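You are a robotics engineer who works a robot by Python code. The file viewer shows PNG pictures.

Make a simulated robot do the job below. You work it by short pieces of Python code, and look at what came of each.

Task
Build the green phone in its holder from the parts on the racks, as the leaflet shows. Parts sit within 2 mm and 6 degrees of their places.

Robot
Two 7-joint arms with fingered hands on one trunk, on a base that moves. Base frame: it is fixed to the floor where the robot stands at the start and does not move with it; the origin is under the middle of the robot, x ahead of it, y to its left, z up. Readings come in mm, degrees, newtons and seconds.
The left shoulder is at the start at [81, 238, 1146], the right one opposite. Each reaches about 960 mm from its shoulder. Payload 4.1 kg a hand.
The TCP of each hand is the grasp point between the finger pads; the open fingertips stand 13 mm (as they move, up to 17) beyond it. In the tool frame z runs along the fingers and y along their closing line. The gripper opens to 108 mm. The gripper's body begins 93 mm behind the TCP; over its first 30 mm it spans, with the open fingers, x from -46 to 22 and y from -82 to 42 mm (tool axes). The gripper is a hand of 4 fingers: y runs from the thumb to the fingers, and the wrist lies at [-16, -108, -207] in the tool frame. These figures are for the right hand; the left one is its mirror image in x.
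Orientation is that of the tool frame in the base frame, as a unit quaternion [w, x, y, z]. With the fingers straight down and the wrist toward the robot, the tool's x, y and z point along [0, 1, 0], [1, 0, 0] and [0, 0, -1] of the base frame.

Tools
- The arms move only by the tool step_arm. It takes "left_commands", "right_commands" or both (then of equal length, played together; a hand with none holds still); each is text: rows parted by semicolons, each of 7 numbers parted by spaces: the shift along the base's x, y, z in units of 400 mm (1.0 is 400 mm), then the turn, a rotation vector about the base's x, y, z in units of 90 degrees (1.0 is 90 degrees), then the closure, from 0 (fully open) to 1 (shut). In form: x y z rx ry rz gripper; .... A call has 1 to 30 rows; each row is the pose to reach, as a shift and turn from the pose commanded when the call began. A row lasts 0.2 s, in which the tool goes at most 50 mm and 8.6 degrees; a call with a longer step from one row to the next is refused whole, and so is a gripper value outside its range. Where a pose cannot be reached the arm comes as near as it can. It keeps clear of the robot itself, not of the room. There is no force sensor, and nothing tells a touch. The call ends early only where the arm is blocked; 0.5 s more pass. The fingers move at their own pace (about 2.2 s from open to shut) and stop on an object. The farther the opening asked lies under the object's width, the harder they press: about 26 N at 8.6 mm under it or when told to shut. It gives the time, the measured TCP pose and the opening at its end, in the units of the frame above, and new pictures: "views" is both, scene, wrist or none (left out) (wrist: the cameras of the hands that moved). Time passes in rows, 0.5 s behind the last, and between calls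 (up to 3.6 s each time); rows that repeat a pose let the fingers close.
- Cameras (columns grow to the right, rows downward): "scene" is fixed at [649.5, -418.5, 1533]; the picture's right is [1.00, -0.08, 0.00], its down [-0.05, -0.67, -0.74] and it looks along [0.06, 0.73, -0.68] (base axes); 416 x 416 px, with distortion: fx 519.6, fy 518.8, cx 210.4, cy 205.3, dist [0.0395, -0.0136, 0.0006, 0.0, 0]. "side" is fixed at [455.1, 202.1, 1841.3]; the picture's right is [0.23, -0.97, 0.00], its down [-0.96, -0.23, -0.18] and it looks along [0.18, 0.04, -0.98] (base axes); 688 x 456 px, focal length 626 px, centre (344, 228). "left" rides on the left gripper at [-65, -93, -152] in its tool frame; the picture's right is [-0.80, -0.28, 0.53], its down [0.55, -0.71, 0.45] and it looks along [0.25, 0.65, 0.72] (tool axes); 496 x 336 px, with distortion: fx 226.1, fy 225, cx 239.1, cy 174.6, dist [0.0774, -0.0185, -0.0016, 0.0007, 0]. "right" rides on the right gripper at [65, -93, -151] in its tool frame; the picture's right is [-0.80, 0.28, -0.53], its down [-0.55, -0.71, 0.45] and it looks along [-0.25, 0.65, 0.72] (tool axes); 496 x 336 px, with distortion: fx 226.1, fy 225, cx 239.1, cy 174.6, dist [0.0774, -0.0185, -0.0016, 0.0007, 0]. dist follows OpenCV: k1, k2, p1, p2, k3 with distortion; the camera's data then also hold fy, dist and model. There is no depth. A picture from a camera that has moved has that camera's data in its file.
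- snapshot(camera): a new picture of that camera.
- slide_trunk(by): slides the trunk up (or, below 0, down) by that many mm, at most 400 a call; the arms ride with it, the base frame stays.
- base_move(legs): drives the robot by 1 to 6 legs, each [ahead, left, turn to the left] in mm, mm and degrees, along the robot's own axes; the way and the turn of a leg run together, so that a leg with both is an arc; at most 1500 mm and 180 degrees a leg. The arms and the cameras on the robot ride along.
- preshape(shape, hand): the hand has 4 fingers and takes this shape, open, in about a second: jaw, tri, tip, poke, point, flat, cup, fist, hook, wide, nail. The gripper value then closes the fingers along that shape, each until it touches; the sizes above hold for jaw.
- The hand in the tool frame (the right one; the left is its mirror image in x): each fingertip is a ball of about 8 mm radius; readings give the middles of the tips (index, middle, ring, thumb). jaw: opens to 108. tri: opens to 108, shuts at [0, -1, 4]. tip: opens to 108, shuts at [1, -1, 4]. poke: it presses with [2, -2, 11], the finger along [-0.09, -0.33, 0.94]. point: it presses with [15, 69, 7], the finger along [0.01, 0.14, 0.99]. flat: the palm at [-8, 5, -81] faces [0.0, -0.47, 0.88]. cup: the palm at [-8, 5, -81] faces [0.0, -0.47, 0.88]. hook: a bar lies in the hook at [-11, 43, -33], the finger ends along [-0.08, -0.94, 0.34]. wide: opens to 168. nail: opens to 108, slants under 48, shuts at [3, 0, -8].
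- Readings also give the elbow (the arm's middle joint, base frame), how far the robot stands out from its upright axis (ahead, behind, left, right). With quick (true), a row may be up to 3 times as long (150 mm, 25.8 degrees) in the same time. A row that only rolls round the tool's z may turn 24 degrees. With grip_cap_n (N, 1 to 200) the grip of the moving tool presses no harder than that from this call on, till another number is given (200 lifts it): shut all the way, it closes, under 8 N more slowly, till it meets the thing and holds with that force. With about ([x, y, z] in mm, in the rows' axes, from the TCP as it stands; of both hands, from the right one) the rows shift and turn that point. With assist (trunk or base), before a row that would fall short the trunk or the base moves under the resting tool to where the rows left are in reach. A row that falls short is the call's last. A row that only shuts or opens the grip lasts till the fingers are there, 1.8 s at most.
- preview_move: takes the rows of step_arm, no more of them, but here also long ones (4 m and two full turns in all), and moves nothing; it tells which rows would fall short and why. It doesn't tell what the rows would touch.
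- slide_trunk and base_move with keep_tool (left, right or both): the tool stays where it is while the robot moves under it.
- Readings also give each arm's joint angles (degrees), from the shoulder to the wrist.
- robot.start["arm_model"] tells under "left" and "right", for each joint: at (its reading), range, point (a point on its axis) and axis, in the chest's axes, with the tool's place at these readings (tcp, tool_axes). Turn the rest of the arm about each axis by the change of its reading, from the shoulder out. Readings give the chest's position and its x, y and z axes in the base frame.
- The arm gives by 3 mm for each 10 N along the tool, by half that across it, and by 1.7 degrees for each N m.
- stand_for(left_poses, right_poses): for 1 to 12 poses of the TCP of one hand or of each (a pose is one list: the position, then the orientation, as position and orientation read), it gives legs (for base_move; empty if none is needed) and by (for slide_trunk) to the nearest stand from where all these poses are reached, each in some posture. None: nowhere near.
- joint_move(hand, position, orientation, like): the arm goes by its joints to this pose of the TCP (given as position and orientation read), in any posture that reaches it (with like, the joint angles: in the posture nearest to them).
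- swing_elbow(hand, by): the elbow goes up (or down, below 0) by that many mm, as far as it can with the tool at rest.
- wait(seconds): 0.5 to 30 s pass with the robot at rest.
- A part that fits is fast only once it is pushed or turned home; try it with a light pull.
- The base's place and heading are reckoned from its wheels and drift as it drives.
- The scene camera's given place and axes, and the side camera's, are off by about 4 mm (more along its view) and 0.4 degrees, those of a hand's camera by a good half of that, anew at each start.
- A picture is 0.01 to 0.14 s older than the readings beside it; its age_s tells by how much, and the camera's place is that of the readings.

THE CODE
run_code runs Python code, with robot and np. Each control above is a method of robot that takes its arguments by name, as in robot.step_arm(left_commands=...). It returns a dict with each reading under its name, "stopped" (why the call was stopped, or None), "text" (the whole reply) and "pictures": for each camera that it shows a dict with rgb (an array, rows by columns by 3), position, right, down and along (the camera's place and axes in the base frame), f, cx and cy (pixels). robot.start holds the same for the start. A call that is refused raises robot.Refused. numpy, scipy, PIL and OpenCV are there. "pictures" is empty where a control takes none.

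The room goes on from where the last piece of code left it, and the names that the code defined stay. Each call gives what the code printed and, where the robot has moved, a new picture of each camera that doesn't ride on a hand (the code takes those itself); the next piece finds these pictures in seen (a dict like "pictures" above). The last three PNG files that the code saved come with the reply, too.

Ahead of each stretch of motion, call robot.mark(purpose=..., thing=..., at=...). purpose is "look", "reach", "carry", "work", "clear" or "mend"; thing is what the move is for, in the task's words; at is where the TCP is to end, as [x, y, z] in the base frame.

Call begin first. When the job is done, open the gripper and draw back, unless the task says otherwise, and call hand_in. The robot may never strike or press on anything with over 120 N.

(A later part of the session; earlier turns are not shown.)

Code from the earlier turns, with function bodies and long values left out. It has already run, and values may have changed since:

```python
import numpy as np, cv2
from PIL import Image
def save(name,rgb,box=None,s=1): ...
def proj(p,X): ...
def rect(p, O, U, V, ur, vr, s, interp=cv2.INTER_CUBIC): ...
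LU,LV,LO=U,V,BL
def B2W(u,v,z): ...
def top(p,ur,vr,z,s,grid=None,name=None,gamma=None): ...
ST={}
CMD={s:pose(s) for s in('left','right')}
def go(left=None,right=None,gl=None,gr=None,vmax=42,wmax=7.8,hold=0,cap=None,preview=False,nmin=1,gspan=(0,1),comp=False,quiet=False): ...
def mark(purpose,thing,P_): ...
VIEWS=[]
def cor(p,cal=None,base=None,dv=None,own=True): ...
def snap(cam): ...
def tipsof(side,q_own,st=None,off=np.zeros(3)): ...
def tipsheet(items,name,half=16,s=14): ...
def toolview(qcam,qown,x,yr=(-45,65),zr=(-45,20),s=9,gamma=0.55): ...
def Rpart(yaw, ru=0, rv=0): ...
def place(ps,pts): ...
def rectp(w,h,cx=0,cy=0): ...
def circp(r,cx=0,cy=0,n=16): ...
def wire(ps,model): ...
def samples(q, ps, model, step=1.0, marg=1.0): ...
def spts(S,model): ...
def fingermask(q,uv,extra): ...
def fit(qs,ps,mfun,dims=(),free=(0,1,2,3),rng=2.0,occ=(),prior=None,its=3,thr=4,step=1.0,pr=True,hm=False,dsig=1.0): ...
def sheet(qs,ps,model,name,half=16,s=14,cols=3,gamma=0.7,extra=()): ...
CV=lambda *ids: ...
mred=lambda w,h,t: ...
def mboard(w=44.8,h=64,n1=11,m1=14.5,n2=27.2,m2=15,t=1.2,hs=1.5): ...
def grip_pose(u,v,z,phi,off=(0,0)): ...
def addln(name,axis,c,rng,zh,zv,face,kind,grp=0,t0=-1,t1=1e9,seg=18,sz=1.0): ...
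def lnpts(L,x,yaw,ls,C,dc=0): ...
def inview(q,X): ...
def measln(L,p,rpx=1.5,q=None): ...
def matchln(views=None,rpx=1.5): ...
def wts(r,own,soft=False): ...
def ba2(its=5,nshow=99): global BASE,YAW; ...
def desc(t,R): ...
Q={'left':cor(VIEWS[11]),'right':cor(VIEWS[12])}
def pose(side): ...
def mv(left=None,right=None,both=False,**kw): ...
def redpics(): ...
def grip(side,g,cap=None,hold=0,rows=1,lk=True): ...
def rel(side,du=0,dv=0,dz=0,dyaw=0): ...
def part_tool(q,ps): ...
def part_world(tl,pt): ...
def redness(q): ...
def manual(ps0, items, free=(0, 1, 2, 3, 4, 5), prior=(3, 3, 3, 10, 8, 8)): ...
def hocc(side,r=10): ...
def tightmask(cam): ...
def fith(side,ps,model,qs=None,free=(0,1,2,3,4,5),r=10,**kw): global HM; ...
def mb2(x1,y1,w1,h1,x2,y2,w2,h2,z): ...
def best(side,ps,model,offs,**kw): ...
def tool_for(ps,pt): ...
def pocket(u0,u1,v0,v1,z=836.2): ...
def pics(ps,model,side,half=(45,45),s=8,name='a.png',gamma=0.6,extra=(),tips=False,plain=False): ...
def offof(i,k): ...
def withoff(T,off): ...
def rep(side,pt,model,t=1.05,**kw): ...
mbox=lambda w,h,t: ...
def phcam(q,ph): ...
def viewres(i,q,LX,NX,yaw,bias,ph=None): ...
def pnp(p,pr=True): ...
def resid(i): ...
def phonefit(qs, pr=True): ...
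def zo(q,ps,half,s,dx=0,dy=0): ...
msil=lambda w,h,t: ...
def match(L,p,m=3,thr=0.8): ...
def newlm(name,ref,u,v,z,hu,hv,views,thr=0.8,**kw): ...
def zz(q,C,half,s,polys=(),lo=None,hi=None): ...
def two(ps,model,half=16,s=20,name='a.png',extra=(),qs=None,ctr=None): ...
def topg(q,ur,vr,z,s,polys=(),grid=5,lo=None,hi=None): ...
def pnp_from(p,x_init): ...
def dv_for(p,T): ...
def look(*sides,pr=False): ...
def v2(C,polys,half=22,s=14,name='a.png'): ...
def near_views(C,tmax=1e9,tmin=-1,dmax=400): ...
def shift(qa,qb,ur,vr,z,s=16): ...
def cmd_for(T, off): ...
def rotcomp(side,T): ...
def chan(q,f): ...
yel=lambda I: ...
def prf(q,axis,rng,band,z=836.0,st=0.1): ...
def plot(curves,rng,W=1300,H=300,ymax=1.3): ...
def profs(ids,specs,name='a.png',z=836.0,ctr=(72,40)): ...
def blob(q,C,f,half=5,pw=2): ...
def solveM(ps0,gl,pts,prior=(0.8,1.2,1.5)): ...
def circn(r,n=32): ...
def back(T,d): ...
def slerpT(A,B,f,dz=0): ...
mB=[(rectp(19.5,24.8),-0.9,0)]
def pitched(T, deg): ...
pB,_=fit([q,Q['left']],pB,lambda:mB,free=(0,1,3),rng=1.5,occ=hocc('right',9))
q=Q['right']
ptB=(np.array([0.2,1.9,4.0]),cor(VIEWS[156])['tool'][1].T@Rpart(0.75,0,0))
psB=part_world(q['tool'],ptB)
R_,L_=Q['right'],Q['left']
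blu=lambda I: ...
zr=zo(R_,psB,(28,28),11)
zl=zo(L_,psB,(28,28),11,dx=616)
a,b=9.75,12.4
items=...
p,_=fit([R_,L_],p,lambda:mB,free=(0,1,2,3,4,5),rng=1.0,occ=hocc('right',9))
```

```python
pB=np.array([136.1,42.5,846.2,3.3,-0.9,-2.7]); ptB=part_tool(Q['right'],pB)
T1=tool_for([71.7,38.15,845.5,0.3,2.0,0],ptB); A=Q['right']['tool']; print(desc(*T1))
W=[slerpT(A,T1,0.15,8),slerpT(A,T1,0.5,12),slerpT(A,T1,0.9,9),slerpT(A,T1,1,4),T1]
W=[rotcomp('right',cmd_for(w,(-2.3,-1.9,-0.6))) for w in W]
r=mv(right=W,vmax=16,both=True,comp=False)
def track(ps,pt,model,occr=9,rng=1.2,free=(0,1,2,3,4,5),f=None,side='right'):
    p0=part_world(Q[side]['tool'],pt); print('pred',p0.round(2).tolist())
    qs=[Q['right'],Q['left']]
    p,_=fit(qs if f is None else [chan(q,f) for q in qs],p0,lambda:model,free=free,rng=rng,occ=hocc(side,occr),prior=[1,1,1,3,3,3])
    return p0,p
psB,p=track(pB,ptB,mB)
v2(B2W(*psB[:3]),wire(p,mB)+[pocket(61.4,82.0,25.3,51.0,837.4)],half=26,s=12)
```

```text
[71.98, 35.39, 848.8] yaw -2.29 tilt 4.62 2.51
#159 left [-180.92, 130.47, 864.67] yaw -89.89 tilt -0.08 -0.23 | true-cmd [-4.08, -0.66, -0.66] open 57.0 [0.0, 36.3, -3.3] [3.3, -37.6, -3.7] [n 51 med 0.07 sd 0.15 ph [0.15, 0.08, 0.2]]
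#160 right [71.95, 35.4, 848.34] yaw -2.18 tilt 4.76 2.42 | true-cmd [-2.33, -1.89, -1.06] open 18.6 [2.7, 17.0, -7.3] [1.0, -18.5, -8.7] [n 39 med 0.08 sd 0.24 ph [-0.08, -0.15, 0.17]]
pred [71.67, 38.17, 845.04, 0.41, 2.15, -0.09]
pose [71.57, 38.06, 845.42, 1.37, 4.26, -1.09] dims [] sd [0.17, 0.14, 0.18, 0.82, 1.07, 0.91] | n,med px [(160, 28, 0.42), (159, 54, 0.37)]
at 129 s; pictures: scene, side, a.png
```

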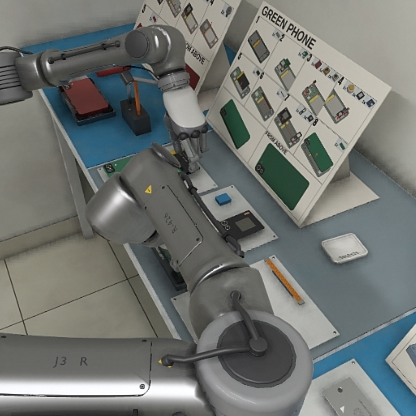

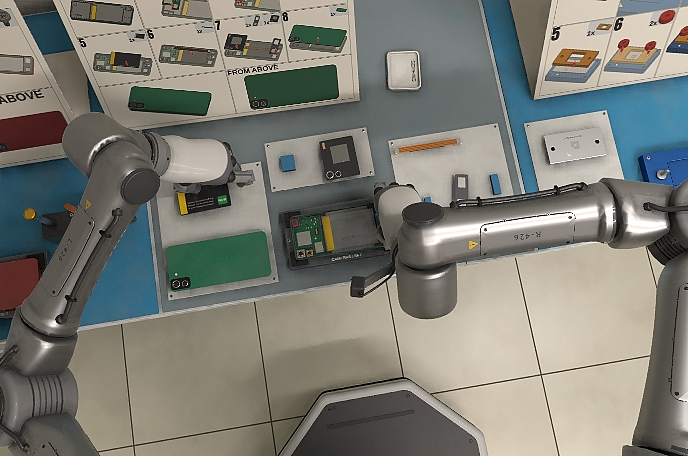

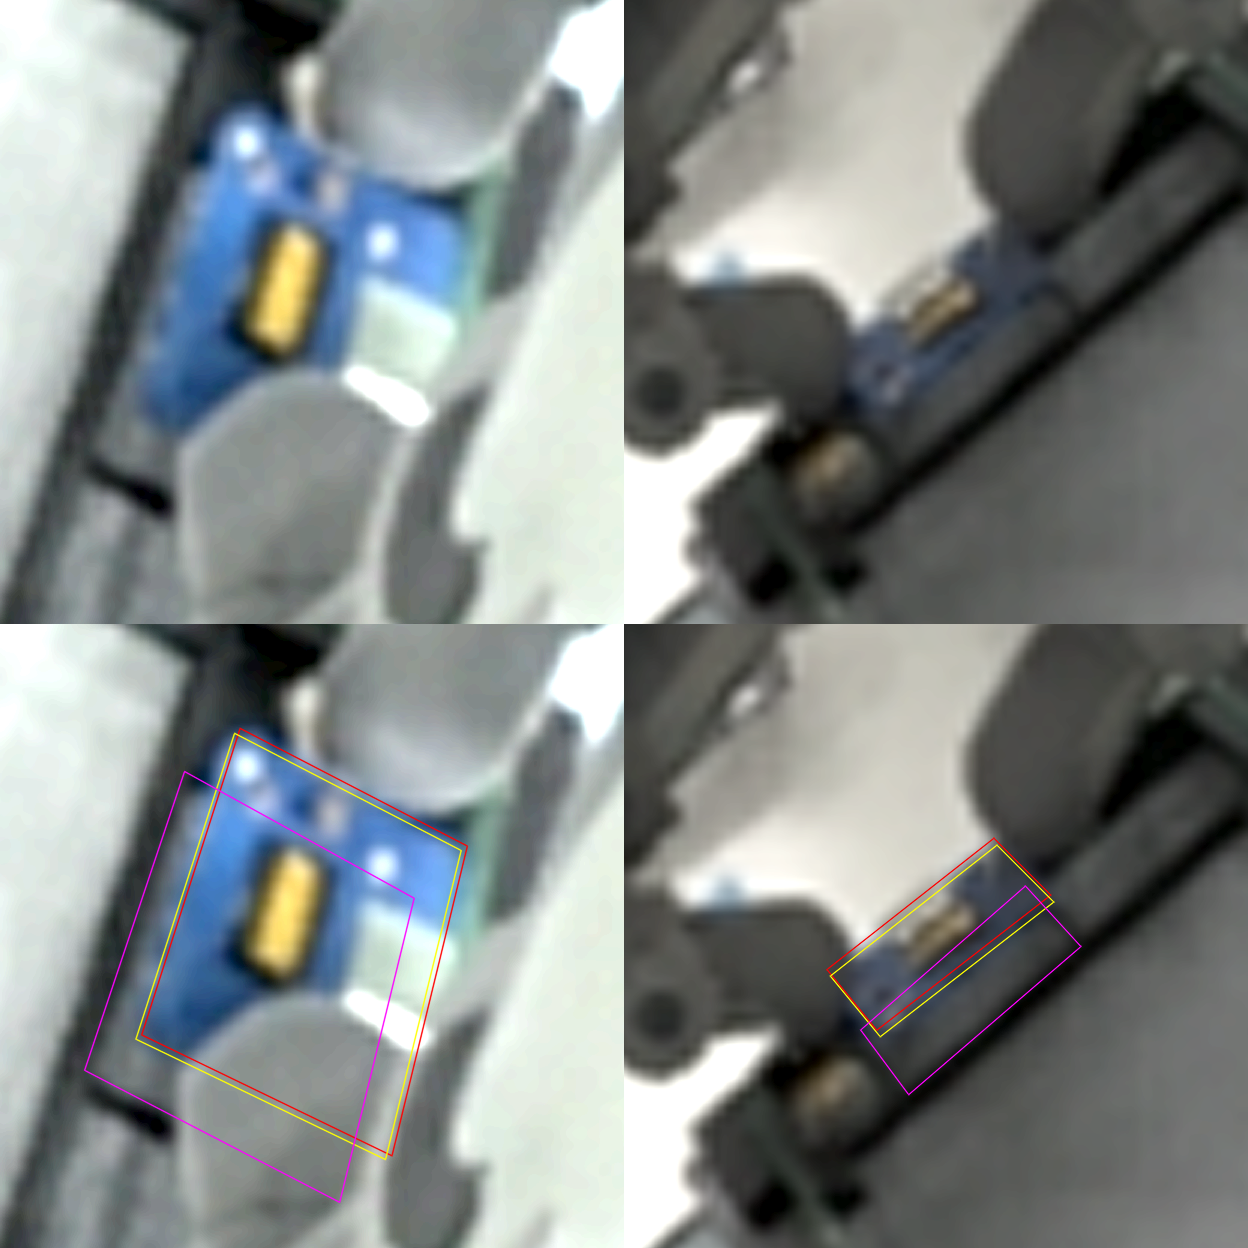

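```python
def rawshift(qa,qb,X,half=4,s=8,m=3):
    c=proj(qa,X)[0]
    def crop(q,h): return cv2.warpAffine(q['rgb'],np.array([[s,0,-s*(c[0]-h)],[0,s,-s*(c[1]-h)]],float),(int(2*h*s),int(2*h*s)),flags=cv2.INTER_CUBIC).astype(np.float32)
    r=cv2.matchTemplate(crop(qb,half+m),crop(qa,half),cv2.TM_CCOEFF_NORMED); y,x=np.unravel_index(r.argmax(),r.shape); return [x/s-m,y/s-m,round(float(r.max()),2)]
q0=cor(VIEWS[158]); FE=[(-6,8.5,0),(-2,0,1),(4.5,6,0)]
def inhand(qb): print([[round(float(v),2) for v in rawshift(q0,qb,place(pB,[f])[0],half=3)] for f in FE])
inhand(Q['right'])
r=mv(right=[rel('right',0.3,0.0,-3.8)],comp=False,both=True,vmax=3,nmin=2)
inhand(Q['right'])
psB=part_world(Q['right']['tool'],ptB); print(psB.round(2))
v2(B2W(*psB[:3]),wire(psB,mB)+[pocket(61.4,82.0,25.3,51.0,837.4)],half=26,s=12)
```

```text
[[0.0, -0.12, 0.78], [0.0, 0.0, 0.99], [0.0, 0.12, 0.99]]
#161 left [-181.03, 130.62, 864.5] yaw -89.91 tilt -0.10 -0.27 | true-cmd [-4.18, -0.52, -0.83] open 57.0 [0.0, 36.3, -3.3] [3.3, -37.6, -3.7] [n 51 med 0.07 sd 0.15 ph [0.12, -0.15, 0.09]]
#162 right [71.76, 35.07, 845.43] yaw -2.15 tilt 4.74 2.41 | true-cmd [-2.82, -2.22, -0.17] open 18.6 [2.7, 17.0, -7.3] [1.0, -18.5, -8.7] [n 38 med 0.07 sd 0.23 ph [-0.11, -0.15, 0.19]]
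[[0.0, 0.12, 0.75], [0.0, 0.0, 0.99], [0.0, 0.0, 0.99]]
[ 71.5  37.8 842.1   0.4   2.1  -0.1]
at 130 s; pictures: scene, side, a.png
```

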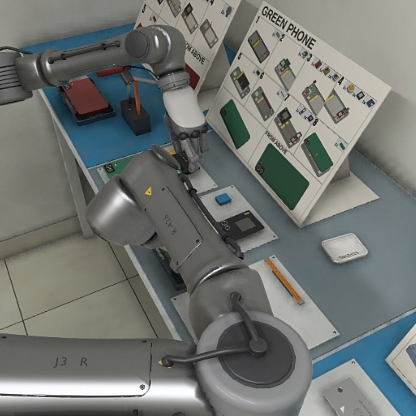

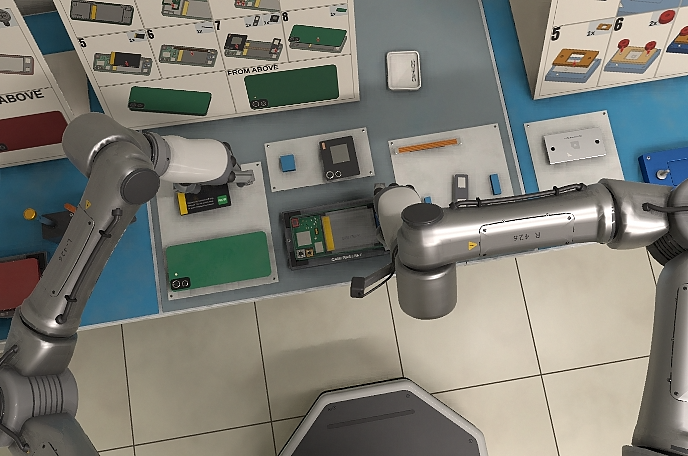

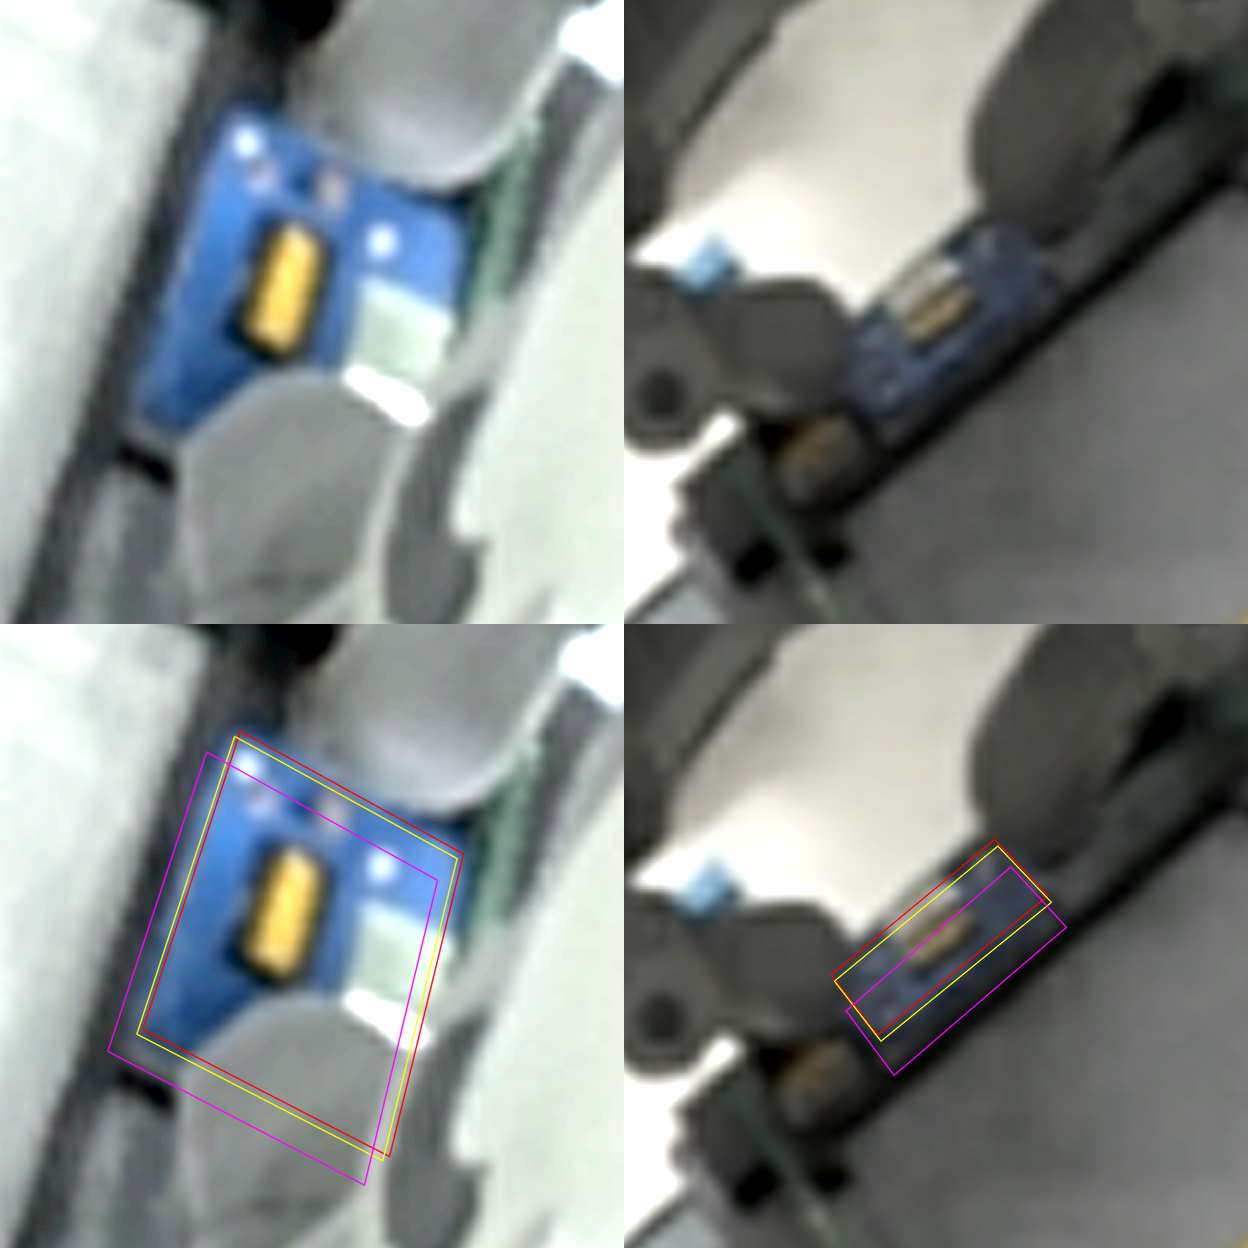

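```python
r=mv(right=[rel('right',0.2,0.5,-1.9)],comp=False,both=True,vmax=3,nmin=1)
inhand(Q['right'])
psB=part_world(Q['right']['tool'],ptB); print(psB.round(2))
v2(B2W(*psB[:3]),wire(psB,mB)+[pocket(61.4,82.0,25.3,51.0,837.4)],half=26,s=12)
```

```text
#163 left [-180.92, 130.6, 864.53] yaw -89.92 tilt -0.09 -0.28 | true-cmd [-4.07, -0.54, -0.8] open 57.0 [0.0, 36.3, -3.3] [3.3, -37.6, -3.7] [n 52 med 0.08 sd 0.15 ph [0.04, -0.15, 0.1]]
#164 right [72.27, 35.61, 843.23] yaw -2.17 tilt 4.75 2.42 | true-cmd [-2.51, -2.18, -0.48] open 18.6 [2.7, 17.0, -7.3] [1.0, -18.5, -8.7] [n 37 med 0.07 sd 0.25 ph [-0.11, -0.15, 0.17]]
[[0.0, 0.25, 0.7], [0.12, -0.38, 0.99], [0.0, 0.0, 0.96]]
[ 72.   38.4 839.9   0.4   2.1  -0.1]
at 130 s; pictures: scene, side, a.png
```

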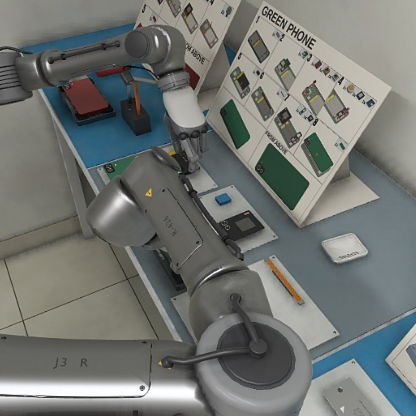

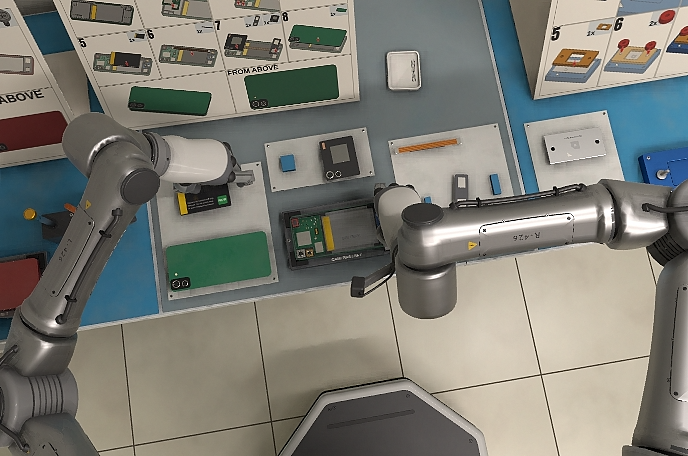

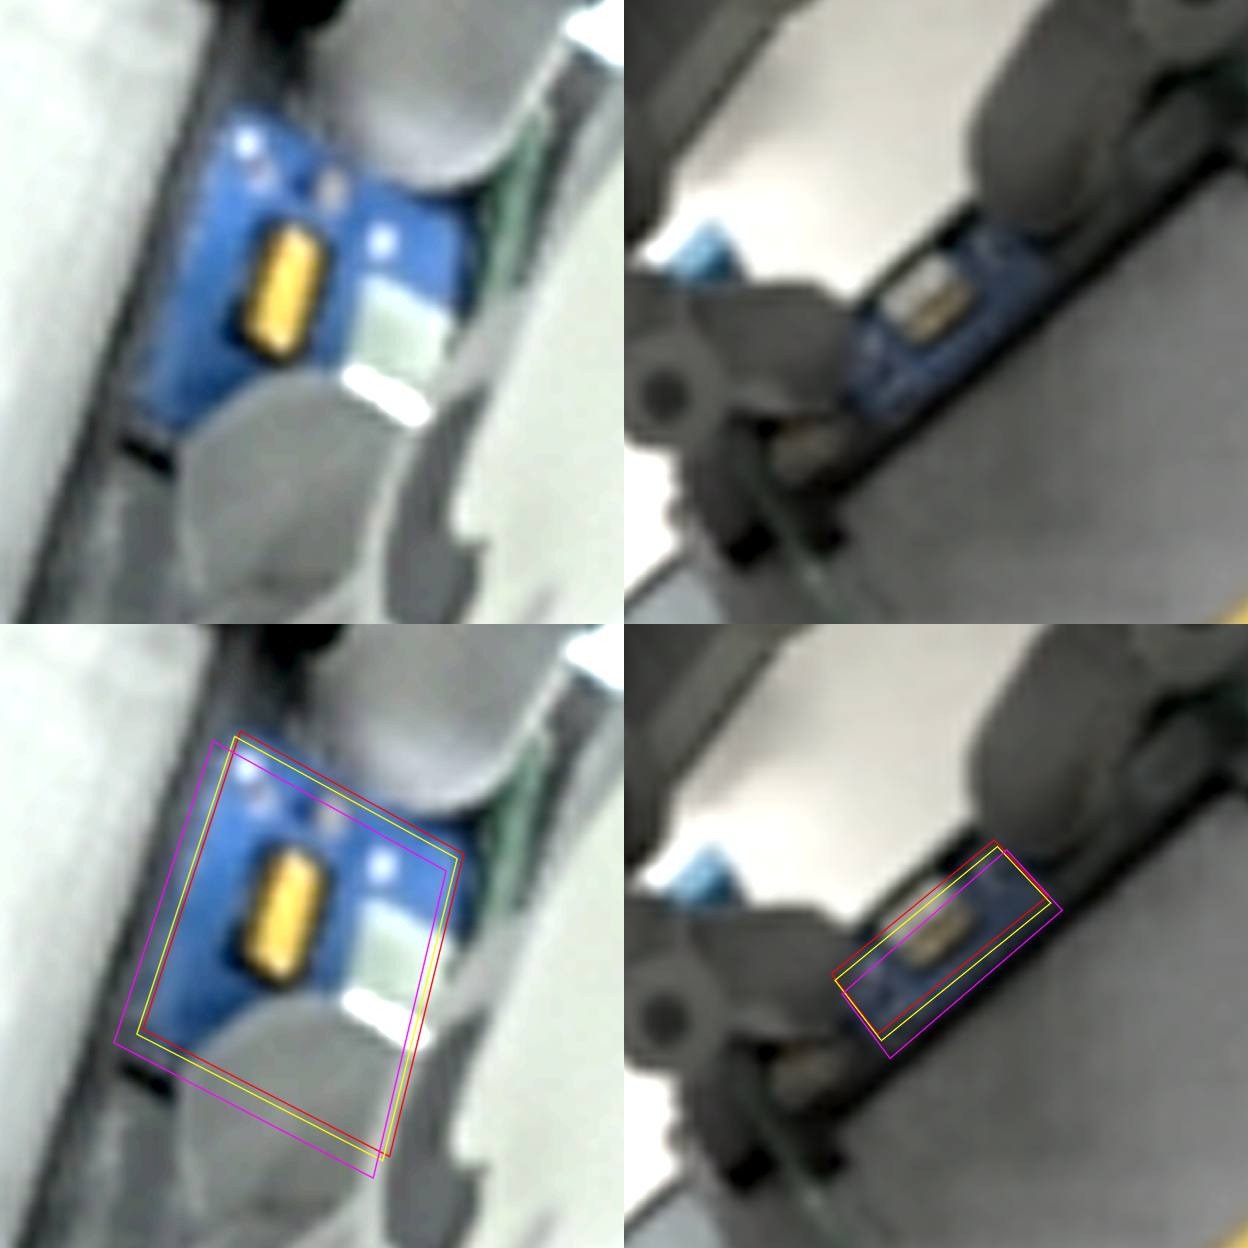

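```python
mark('clear','sub board',CMD['right'][0]+[0,0,10])
r=grip('right',0.74)
pe=np.array([71.7,38.15,836.9,0.3,0,0])
p,_=fit([chan(Q['right'],blu),chan(Q['left'],blu)],pe,lambda:mB,free=(0,1,2,3,4,5),rng=1.5,occ=hocc('right',9))
p,_=fit([Q['right'],Q['left']],p,lambda:mB,free=(0,1,2,3,4,5),rng=1.0,occ=hocc('right',9))
v2(B2W(*pe[:3]),wire(pe,mB),half=26,s=12)
```

```text
#165 left [-181.03, 130.5, 864.65] yaw -89.89 tilt -0.09 -0.25 | true-cmd [-4.18, -0.64, -0.68] open 57.0 [0.0, 36.3, -3.3] [3.3, -37.6, -3.7] [n 48 med 0.07 sd 0.15 ph [0.09, -0.15, 0.09]]
#166 right [72.08, 35.71, 842.95] yaw -2.16 tilt 4.76 2.40 | true-cmd [-2.69, -2.07, -0.75] open 27.2 [1.5, 21.0, -7.3] [-0.4, -22.7, -8.7] [n 35 med 0.07 sd 0.26 ph [-0.18, -0.15, 0.17]]
pose [71.87, 37.84, 838.21, -0.46, -2.72, 2.41] dims [] sd [0.08, 0.11, 0.14, 0.42, 0.55, 0.57] | n,med px [(166, 64, 0.2), (165, 57, 0.4)]
pose [73.52, 38.19, 836.43, 2.14, 0.6, 4.32] dims [] sd [0.14, 0.13, 0.13, 0.75, 0.58, 0.51] | n,med px [(166, 46, 0.14), (165, 63, 0.18)]
at 132 s; pictures: scene, side, a.png
```

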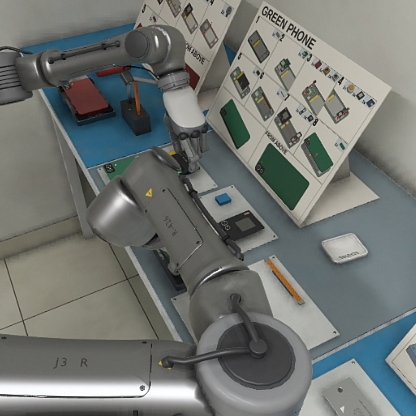

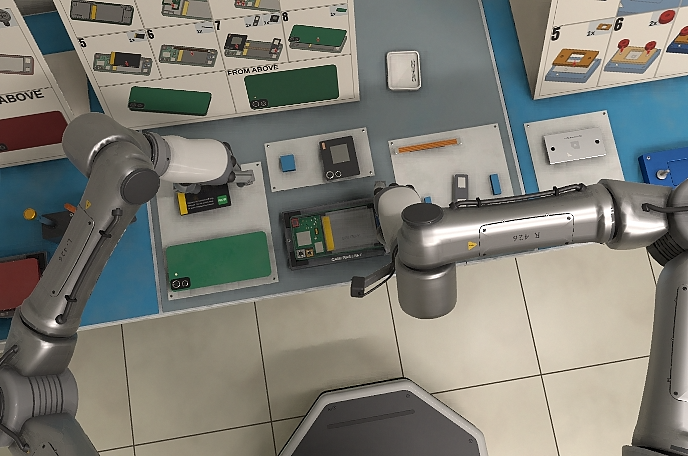

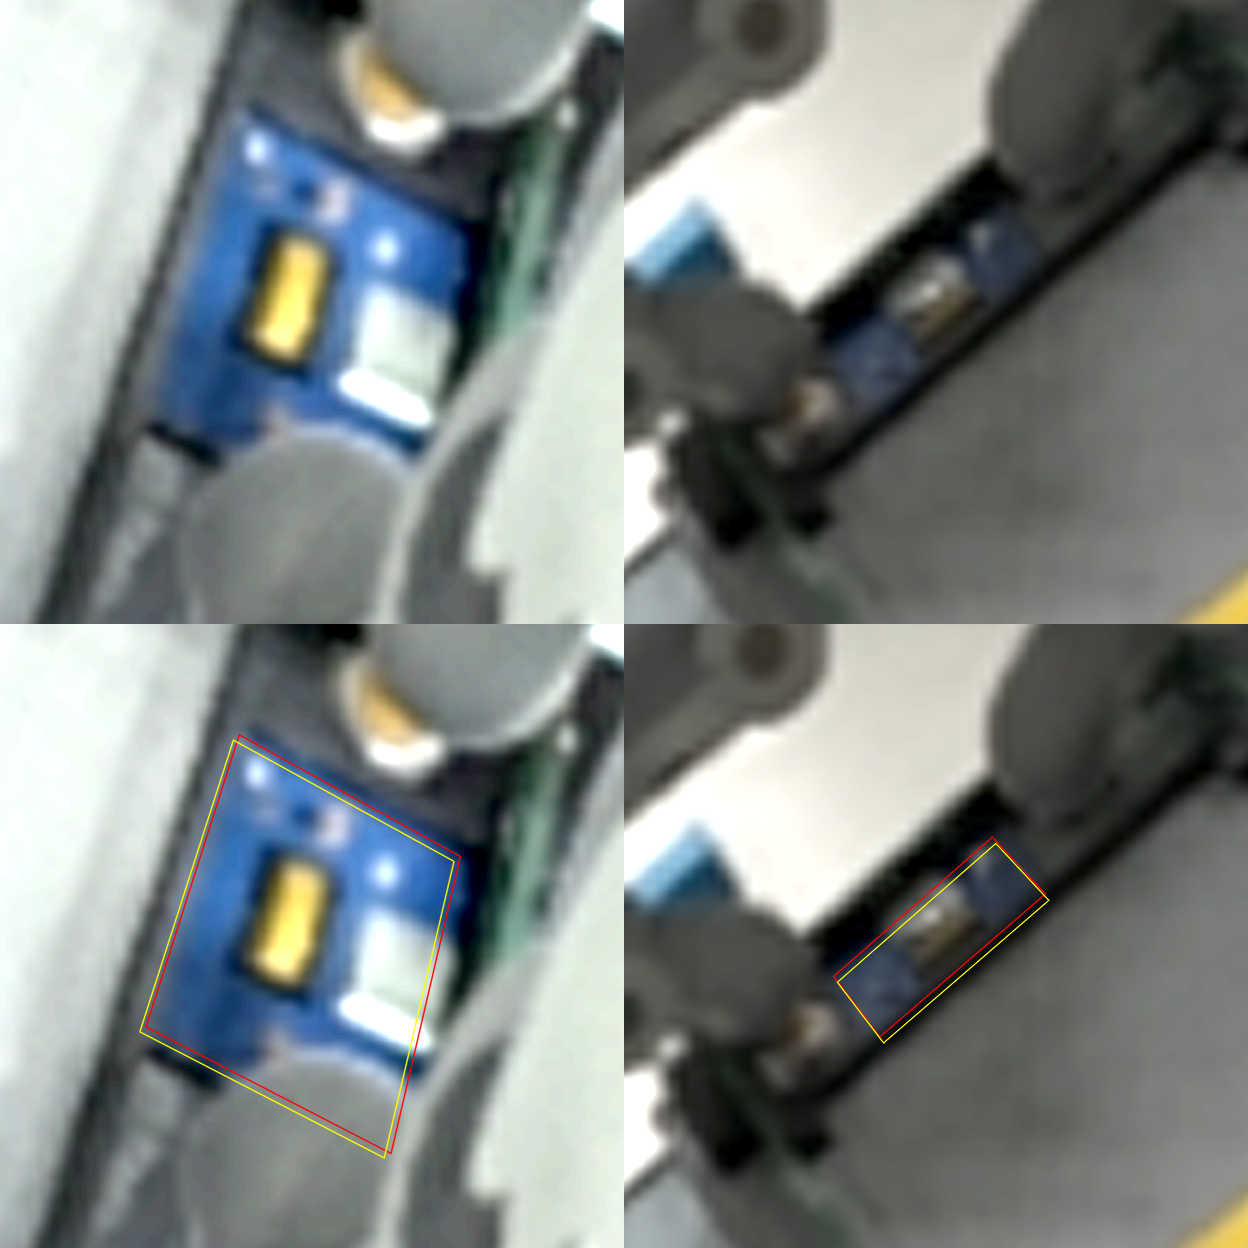

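```python
for n in('spkF','motN'): pass
qs=[cor(VIEWS[i]) for i in(133,136,134,5,2,3)]
pK,dK=fit(qs,[250.3,25,825.8,55,0,0],lambda w,h,t:[(rectp(w,h),-t,0)],dims=[19.8,23.6,4],free=(0,1,2,3),rng=2,dsig=1.0,occ=hocc('right',9)[:0])
mK=[(rectp(*dK[:2]),-dK[2],0)]
ims=[zz(q,B2W(*pK[:3]),24,8,w) for w in((),wire(pK,mK)) for q in(qs[0],qs[1],qs[3])]
Image.fromarray(np.vstack([np.hstack(ims[:3]),np.hstack(ims[3:])])).save('a.png')
def ptop(q,ps,xr,yr,s,gam=0.7):
    R=Rpart(*ps[3:6]); im=rect(q,B2W(*ps[:3]),R[:,0],R[:,1],xr,yr,s); return (255*(im/255.)**gam).astype(np.uint8)
Image.fromarray(np.hstack([ptop(q,pK,(-14,14),(-16,16),14) for q in(qs[0],qs[1],qs[4])])).save('b.png')
# leaflet: best views of panels 4-7
out=[]
for i,p_ in enumerate(VIEWS):
    q=cor(p_); C=LO+LU*360+LV*215; d=C-q['position']
    if d@q['along']<0.5*np.linalg.norm(d): continue
    uv=proj(q,C)[0]
    if 8<uv[0]<q['rgb'].shape[1]-8 and 8<uv[1]<q['rgb'].shape[0]-8: out.append((i,p_['cam'],round(np.linalg.norm(d)/q['f'] if 'f' in q else 0,2)))
print(out)
```

```text
pose [249.47, 25.19, 826.1, 54.09, 0.0, 0.0] dims [19.63, 23.41, 3.26] sd [0.03, 0.06, 0.12, 0.19, 0.12, 0.07, 0.19] | n,med px [(133, 80, 0.09), (136, 80, 0.07), (134, 80, 0.08), (5, 80, 0.06), (2, 80, 0.18), (3, 80, 0.08)]
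[(0, 'left', np.float64(2.2)), (1, 'right', np.float64(1.97)), (3, 'scene', np.float64(1.9)), (4, 'left', np.float64(2.54)), (7, 'right', np.float64(1.86)), (62, 'right', np.float64(1.92)), (64, 'right', np.float64(1.91))]
at 132 s; pictures: a.png, b.png
```

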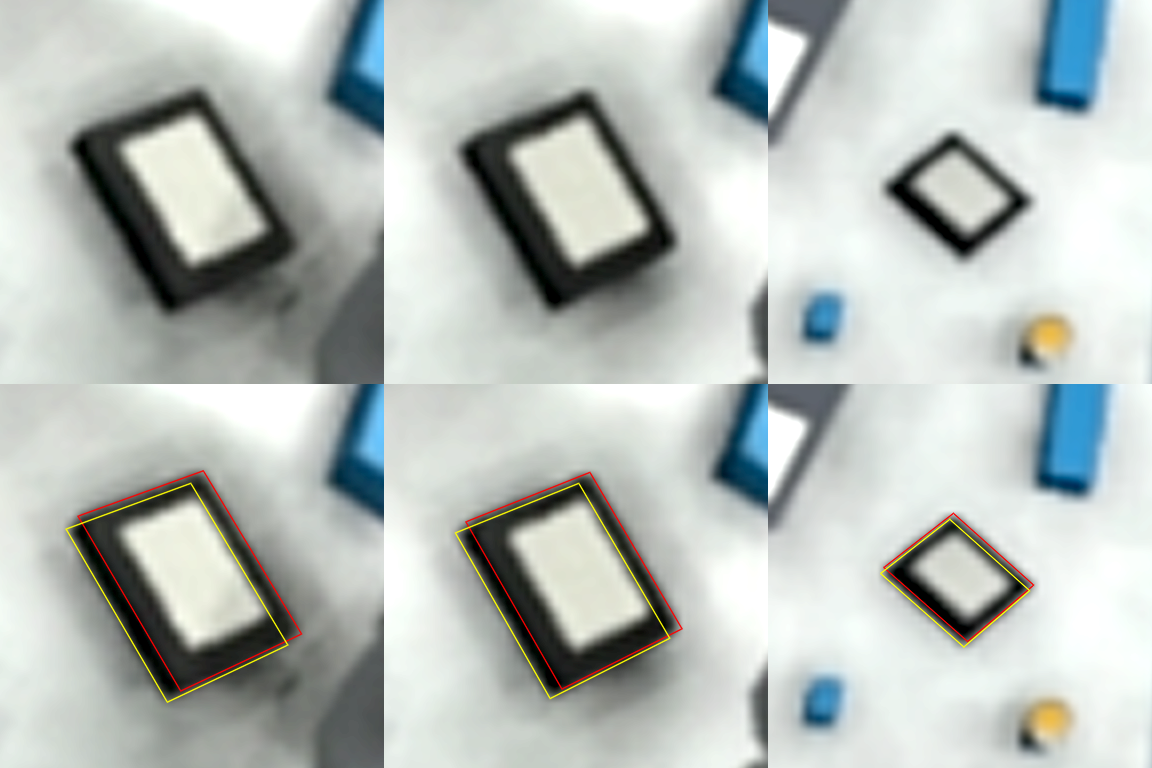

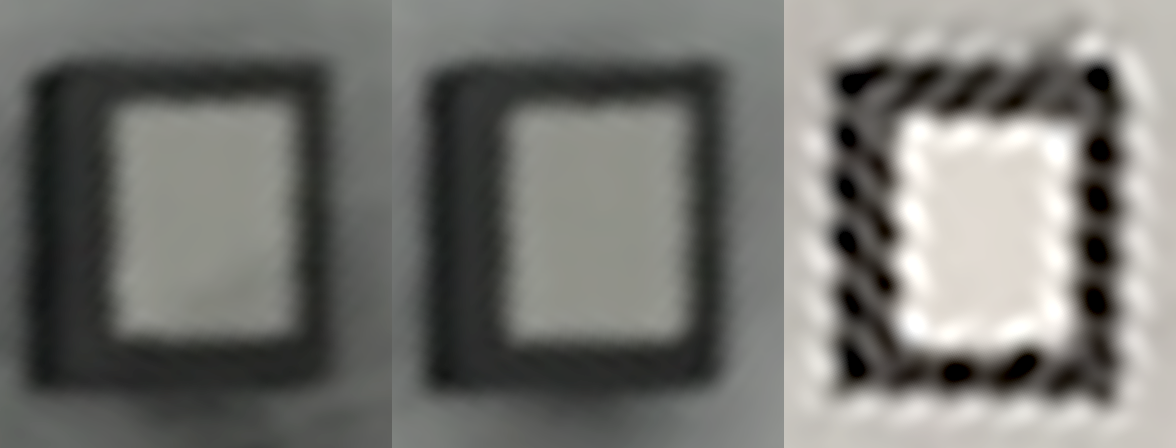

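```python
def toolray(il,ir,x,y,z):
    t,R=cor(VIEWS[ir])['tool']; c=R.T@(cor(VIEWS[il])['position']-t); d=np.array([x,y,z])-c; return c,d/np.linalg.norm(d)
def meet(rs):
    A=sum(np.eye(3)-np.outer(d,d) for c,d in rs); b=sum((np.eye(3)-np.outer(d,d))@c for c,d in rs); X=np.linalg.solve(A,b); return X.round(1),[round(float(np.linalg.norm(np.cross(X-c,d))),2) for c,d in rs]
Image.fromarray(np.vstack([toolview(cor(VIEWS[a]),cor(VIEWS[b]),0,yr=(-60,60),zr=(-35,12),s=9) for a,b in((126,127),(155,156),(143,144))])).save('a.png')
for a,b in((126,127),(155,156),(143,144)): print(toolray(a,b,0,0,0), VIEWS[b]['st']['right_fingertips'])
top(cor(VIEWS[2]),(185,295),(-30,100),831,7,grid=10,name='b.png')
```

```text
(array([ 225.1,   52.5, -166.3]), array([-0.8, -0.2,  0.6])) [[2.9, 16.2, -7.7], [-9.8, -4.4, -52.9], [-26.9, -7.7, -60.4], [1.0, -17.8, -9.1]]
(array([ 410.6,   34.2, -187. ]), array([-0.9, -0.1,  0.4])) [[1.6, 16.7, -6.6], [-8.7, -4.4, -50.8], [-27.8, -8.6, -59.6], [1.0, -18.5, -8.7]]
(array([ 346.8,   -7.8, -167. ]), array([-0.9,  0. ,  0.4])) [[2.0, 17.9, -7.0], [-10.5, -5.1, -51.7], [-26.8, -7.8, -59.2], [0.8, -17.7, -8.7]]
at 132 s; pictures: a.png, b.png
```

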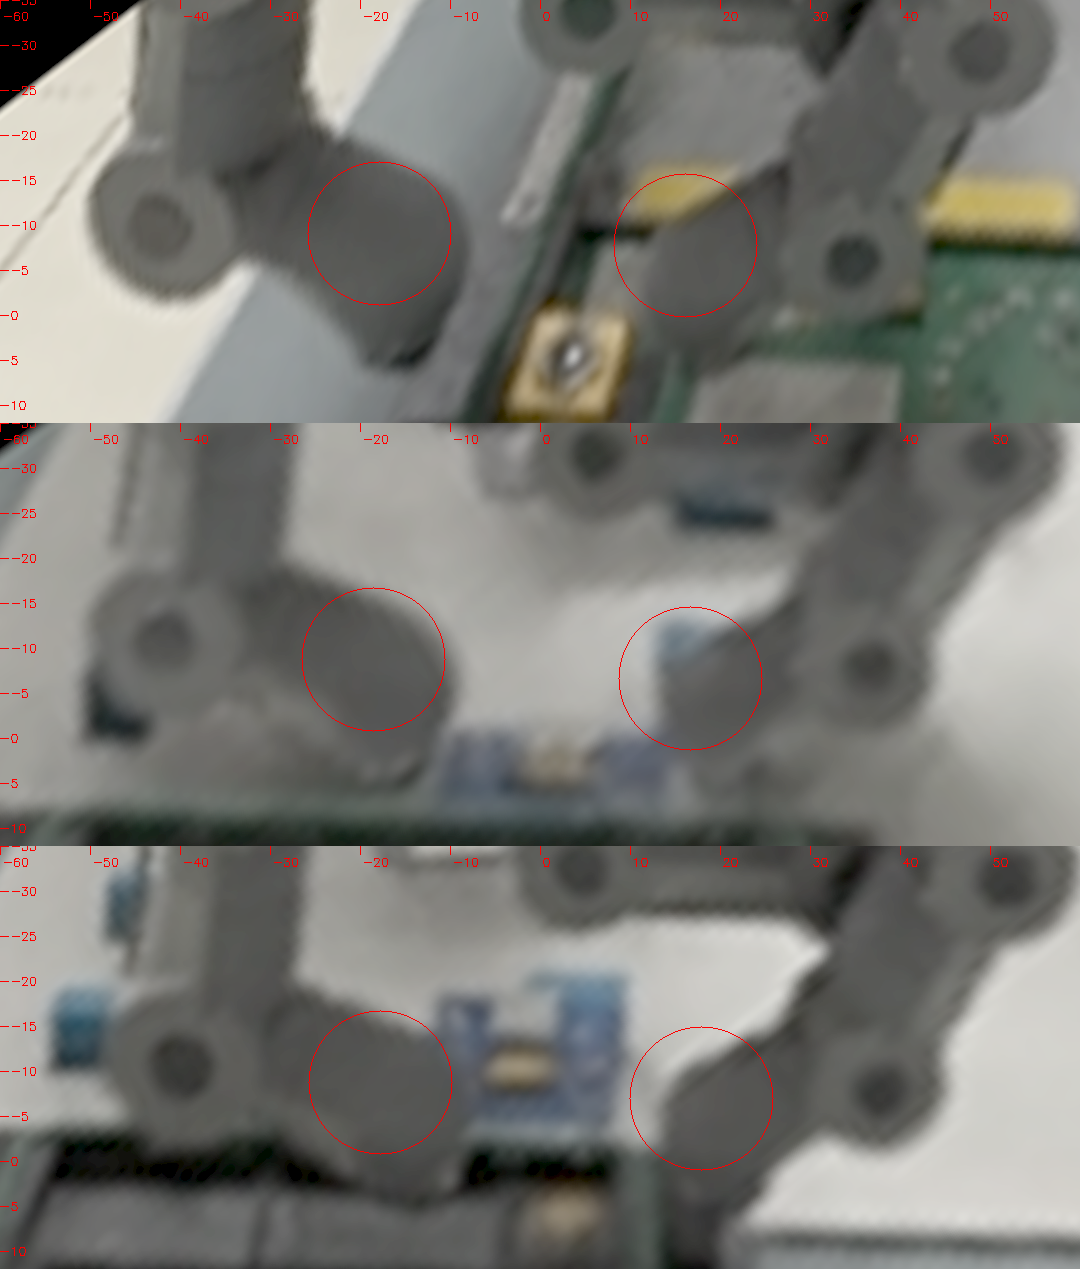

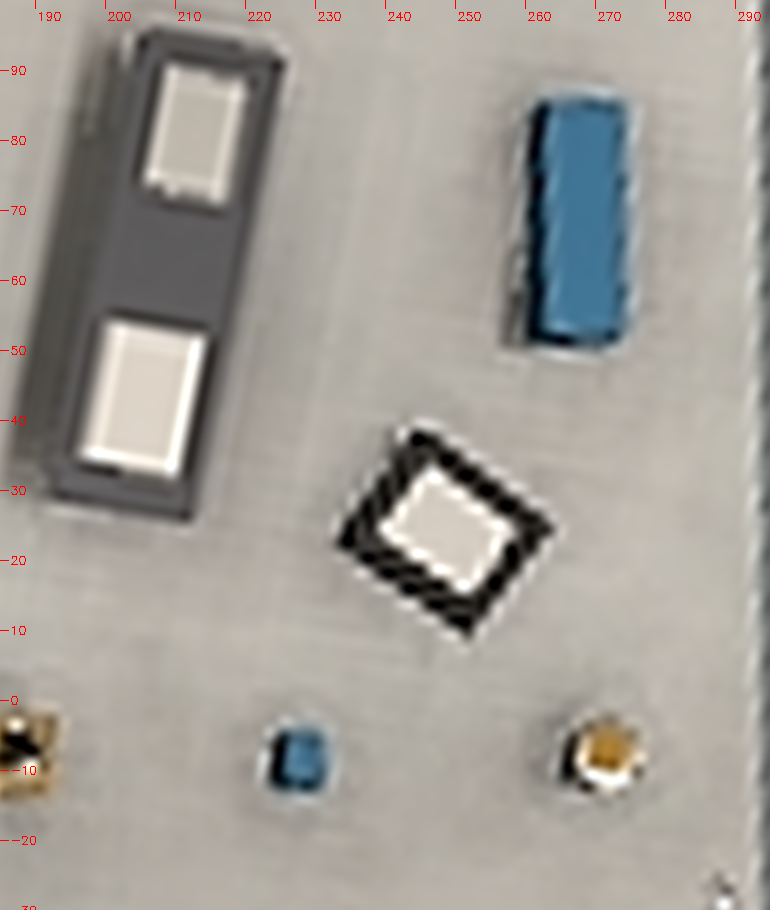

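```python
A=Q['right']['tool']
def spk_path(yaw):
    P=pitched(grip_pose(249.4,25.1,826.6,yaw,(0.7,2.0)),3.0)
    A1=(A[0]+[0,0,10],A[1]); P1=(P[0]+[0,0,24],P[1])
    return P,[A1,slerpT(A1,P1,0.15,12),slerpT(A1,P1,0.5,20),slerpT(A1,P1,0.9,10),P1,(P[0]+[0,0,6],P[1])]
for yaw in(54.1,-35.9):
    P,W=spk_path(yaw); W=[rotcomp('right',cmd_for(w,(-3,-2.3,-0.6))) for w in W]
    go(right=W,gr=0.75,preview=True,vmax=30)
print(ST["right joints allow a turn about the tool's z of"],ST['right_joint angles'])
print([j['range'] for j in robot.start['arm_model']['right']['joints']] if 'joints' in robot.start['arm_model']['right'] else robot.start['arm_model']['right'].keys())
```

```text
11 rows every row is in reach
right fingertips at the last pose, as now bent (base frame): [[726.0, 39.0, 841.0], [729.0, 9.0, 885.0], [746.0, 1.0, 892.0], [716.0, -5.0, 841.0]]
10 rows every row is in reach
right fingertips at the last pose, as now bent (base frame): [[741.0, 16.0, 841.0], [711.0, 13.0, 885.0], [702.0, -4.0, 893.0], [696.0, 25.0, 841.0]]
[290.0, -60.0] [72.6, 44.5, -72.3, 119.1, -141.2, 87.3, -87.1]
dict_keys(['at', 'range', 'point', 'axis', 'slides', 'tcp', 'tool_axes'])
at 132 s; pictures: scene, side
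```

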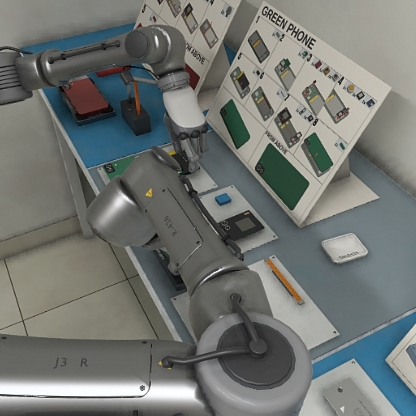

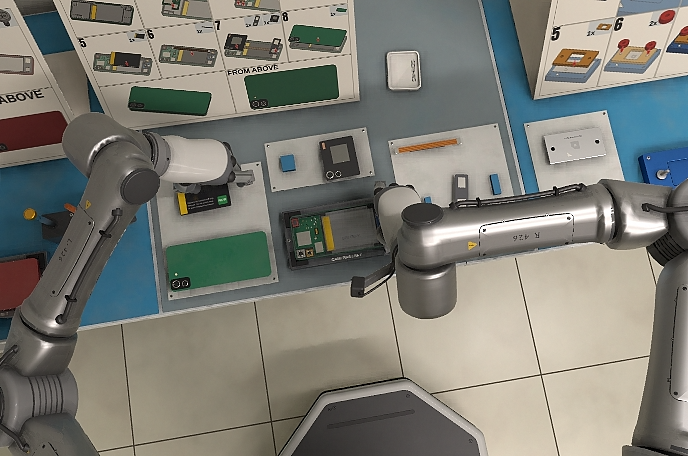

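```python
P,W=spk_path(54.1); W=[rotcomp('right',cmd_for(w,(-3,-2.3,-0.6))) for w in W]
mark('reach','speaker',P)
r=mv(right=W,gr=0.76,vmax=28,comp=False,both=True)
print(r['stopped'],ST['right_joint angles'],ST['right_elbow'])
q=Q['right']; pK=np.array([249.47,25.19,826.0,54.1,0,0]); print(part_tool(q,pK)[0].round(2))
v2(B2W(*pK[:3]),wire(pK,mK),half=40,s=8)
save('b.png',q['rgb'],s=2)
pe=np.array([71.7,38.15,836.9,0.3,0,0])
Image.fromarray(np.hstack([zz(Q['left'],B2W(72,45,837),22,14,w) for w in((),wire(pe,mB))])).save('c.png')
```

```text
#167 left [-181.17, 130.59, 864.51] yaw -89.92 tilt -0.07 -0.27 | true-cmd [-4.33, -0.55, -0.82] open 57.0 [0.0, 36.3, -3.3] [3.3, -37.6, -3.7] [n 59 med 0.08 sd 0.15 ph [0.03, 0.22, 0.27]]
#168 right [252.51, 26.89, 832.58] yaw 53.84 tilt 1.70 2.60 | true-cmd [-1.92, 0.1, -0.62] open 26.5 [1.5, 21.0, -7.3] [0.6, -22.0, -8.6] [n 75 med 0.09 sd 0.17 ph [-0.18, -0.15, 0.0]]
None [114.0, 61.9, -143.7, 110.0, -138.3, -6.4, -118.2] [626.8, -243.2, 1331.5]
[3.1 1.1 6.7]
at 135 s; pictures: scene, side, a.png, b.png, c.png
```

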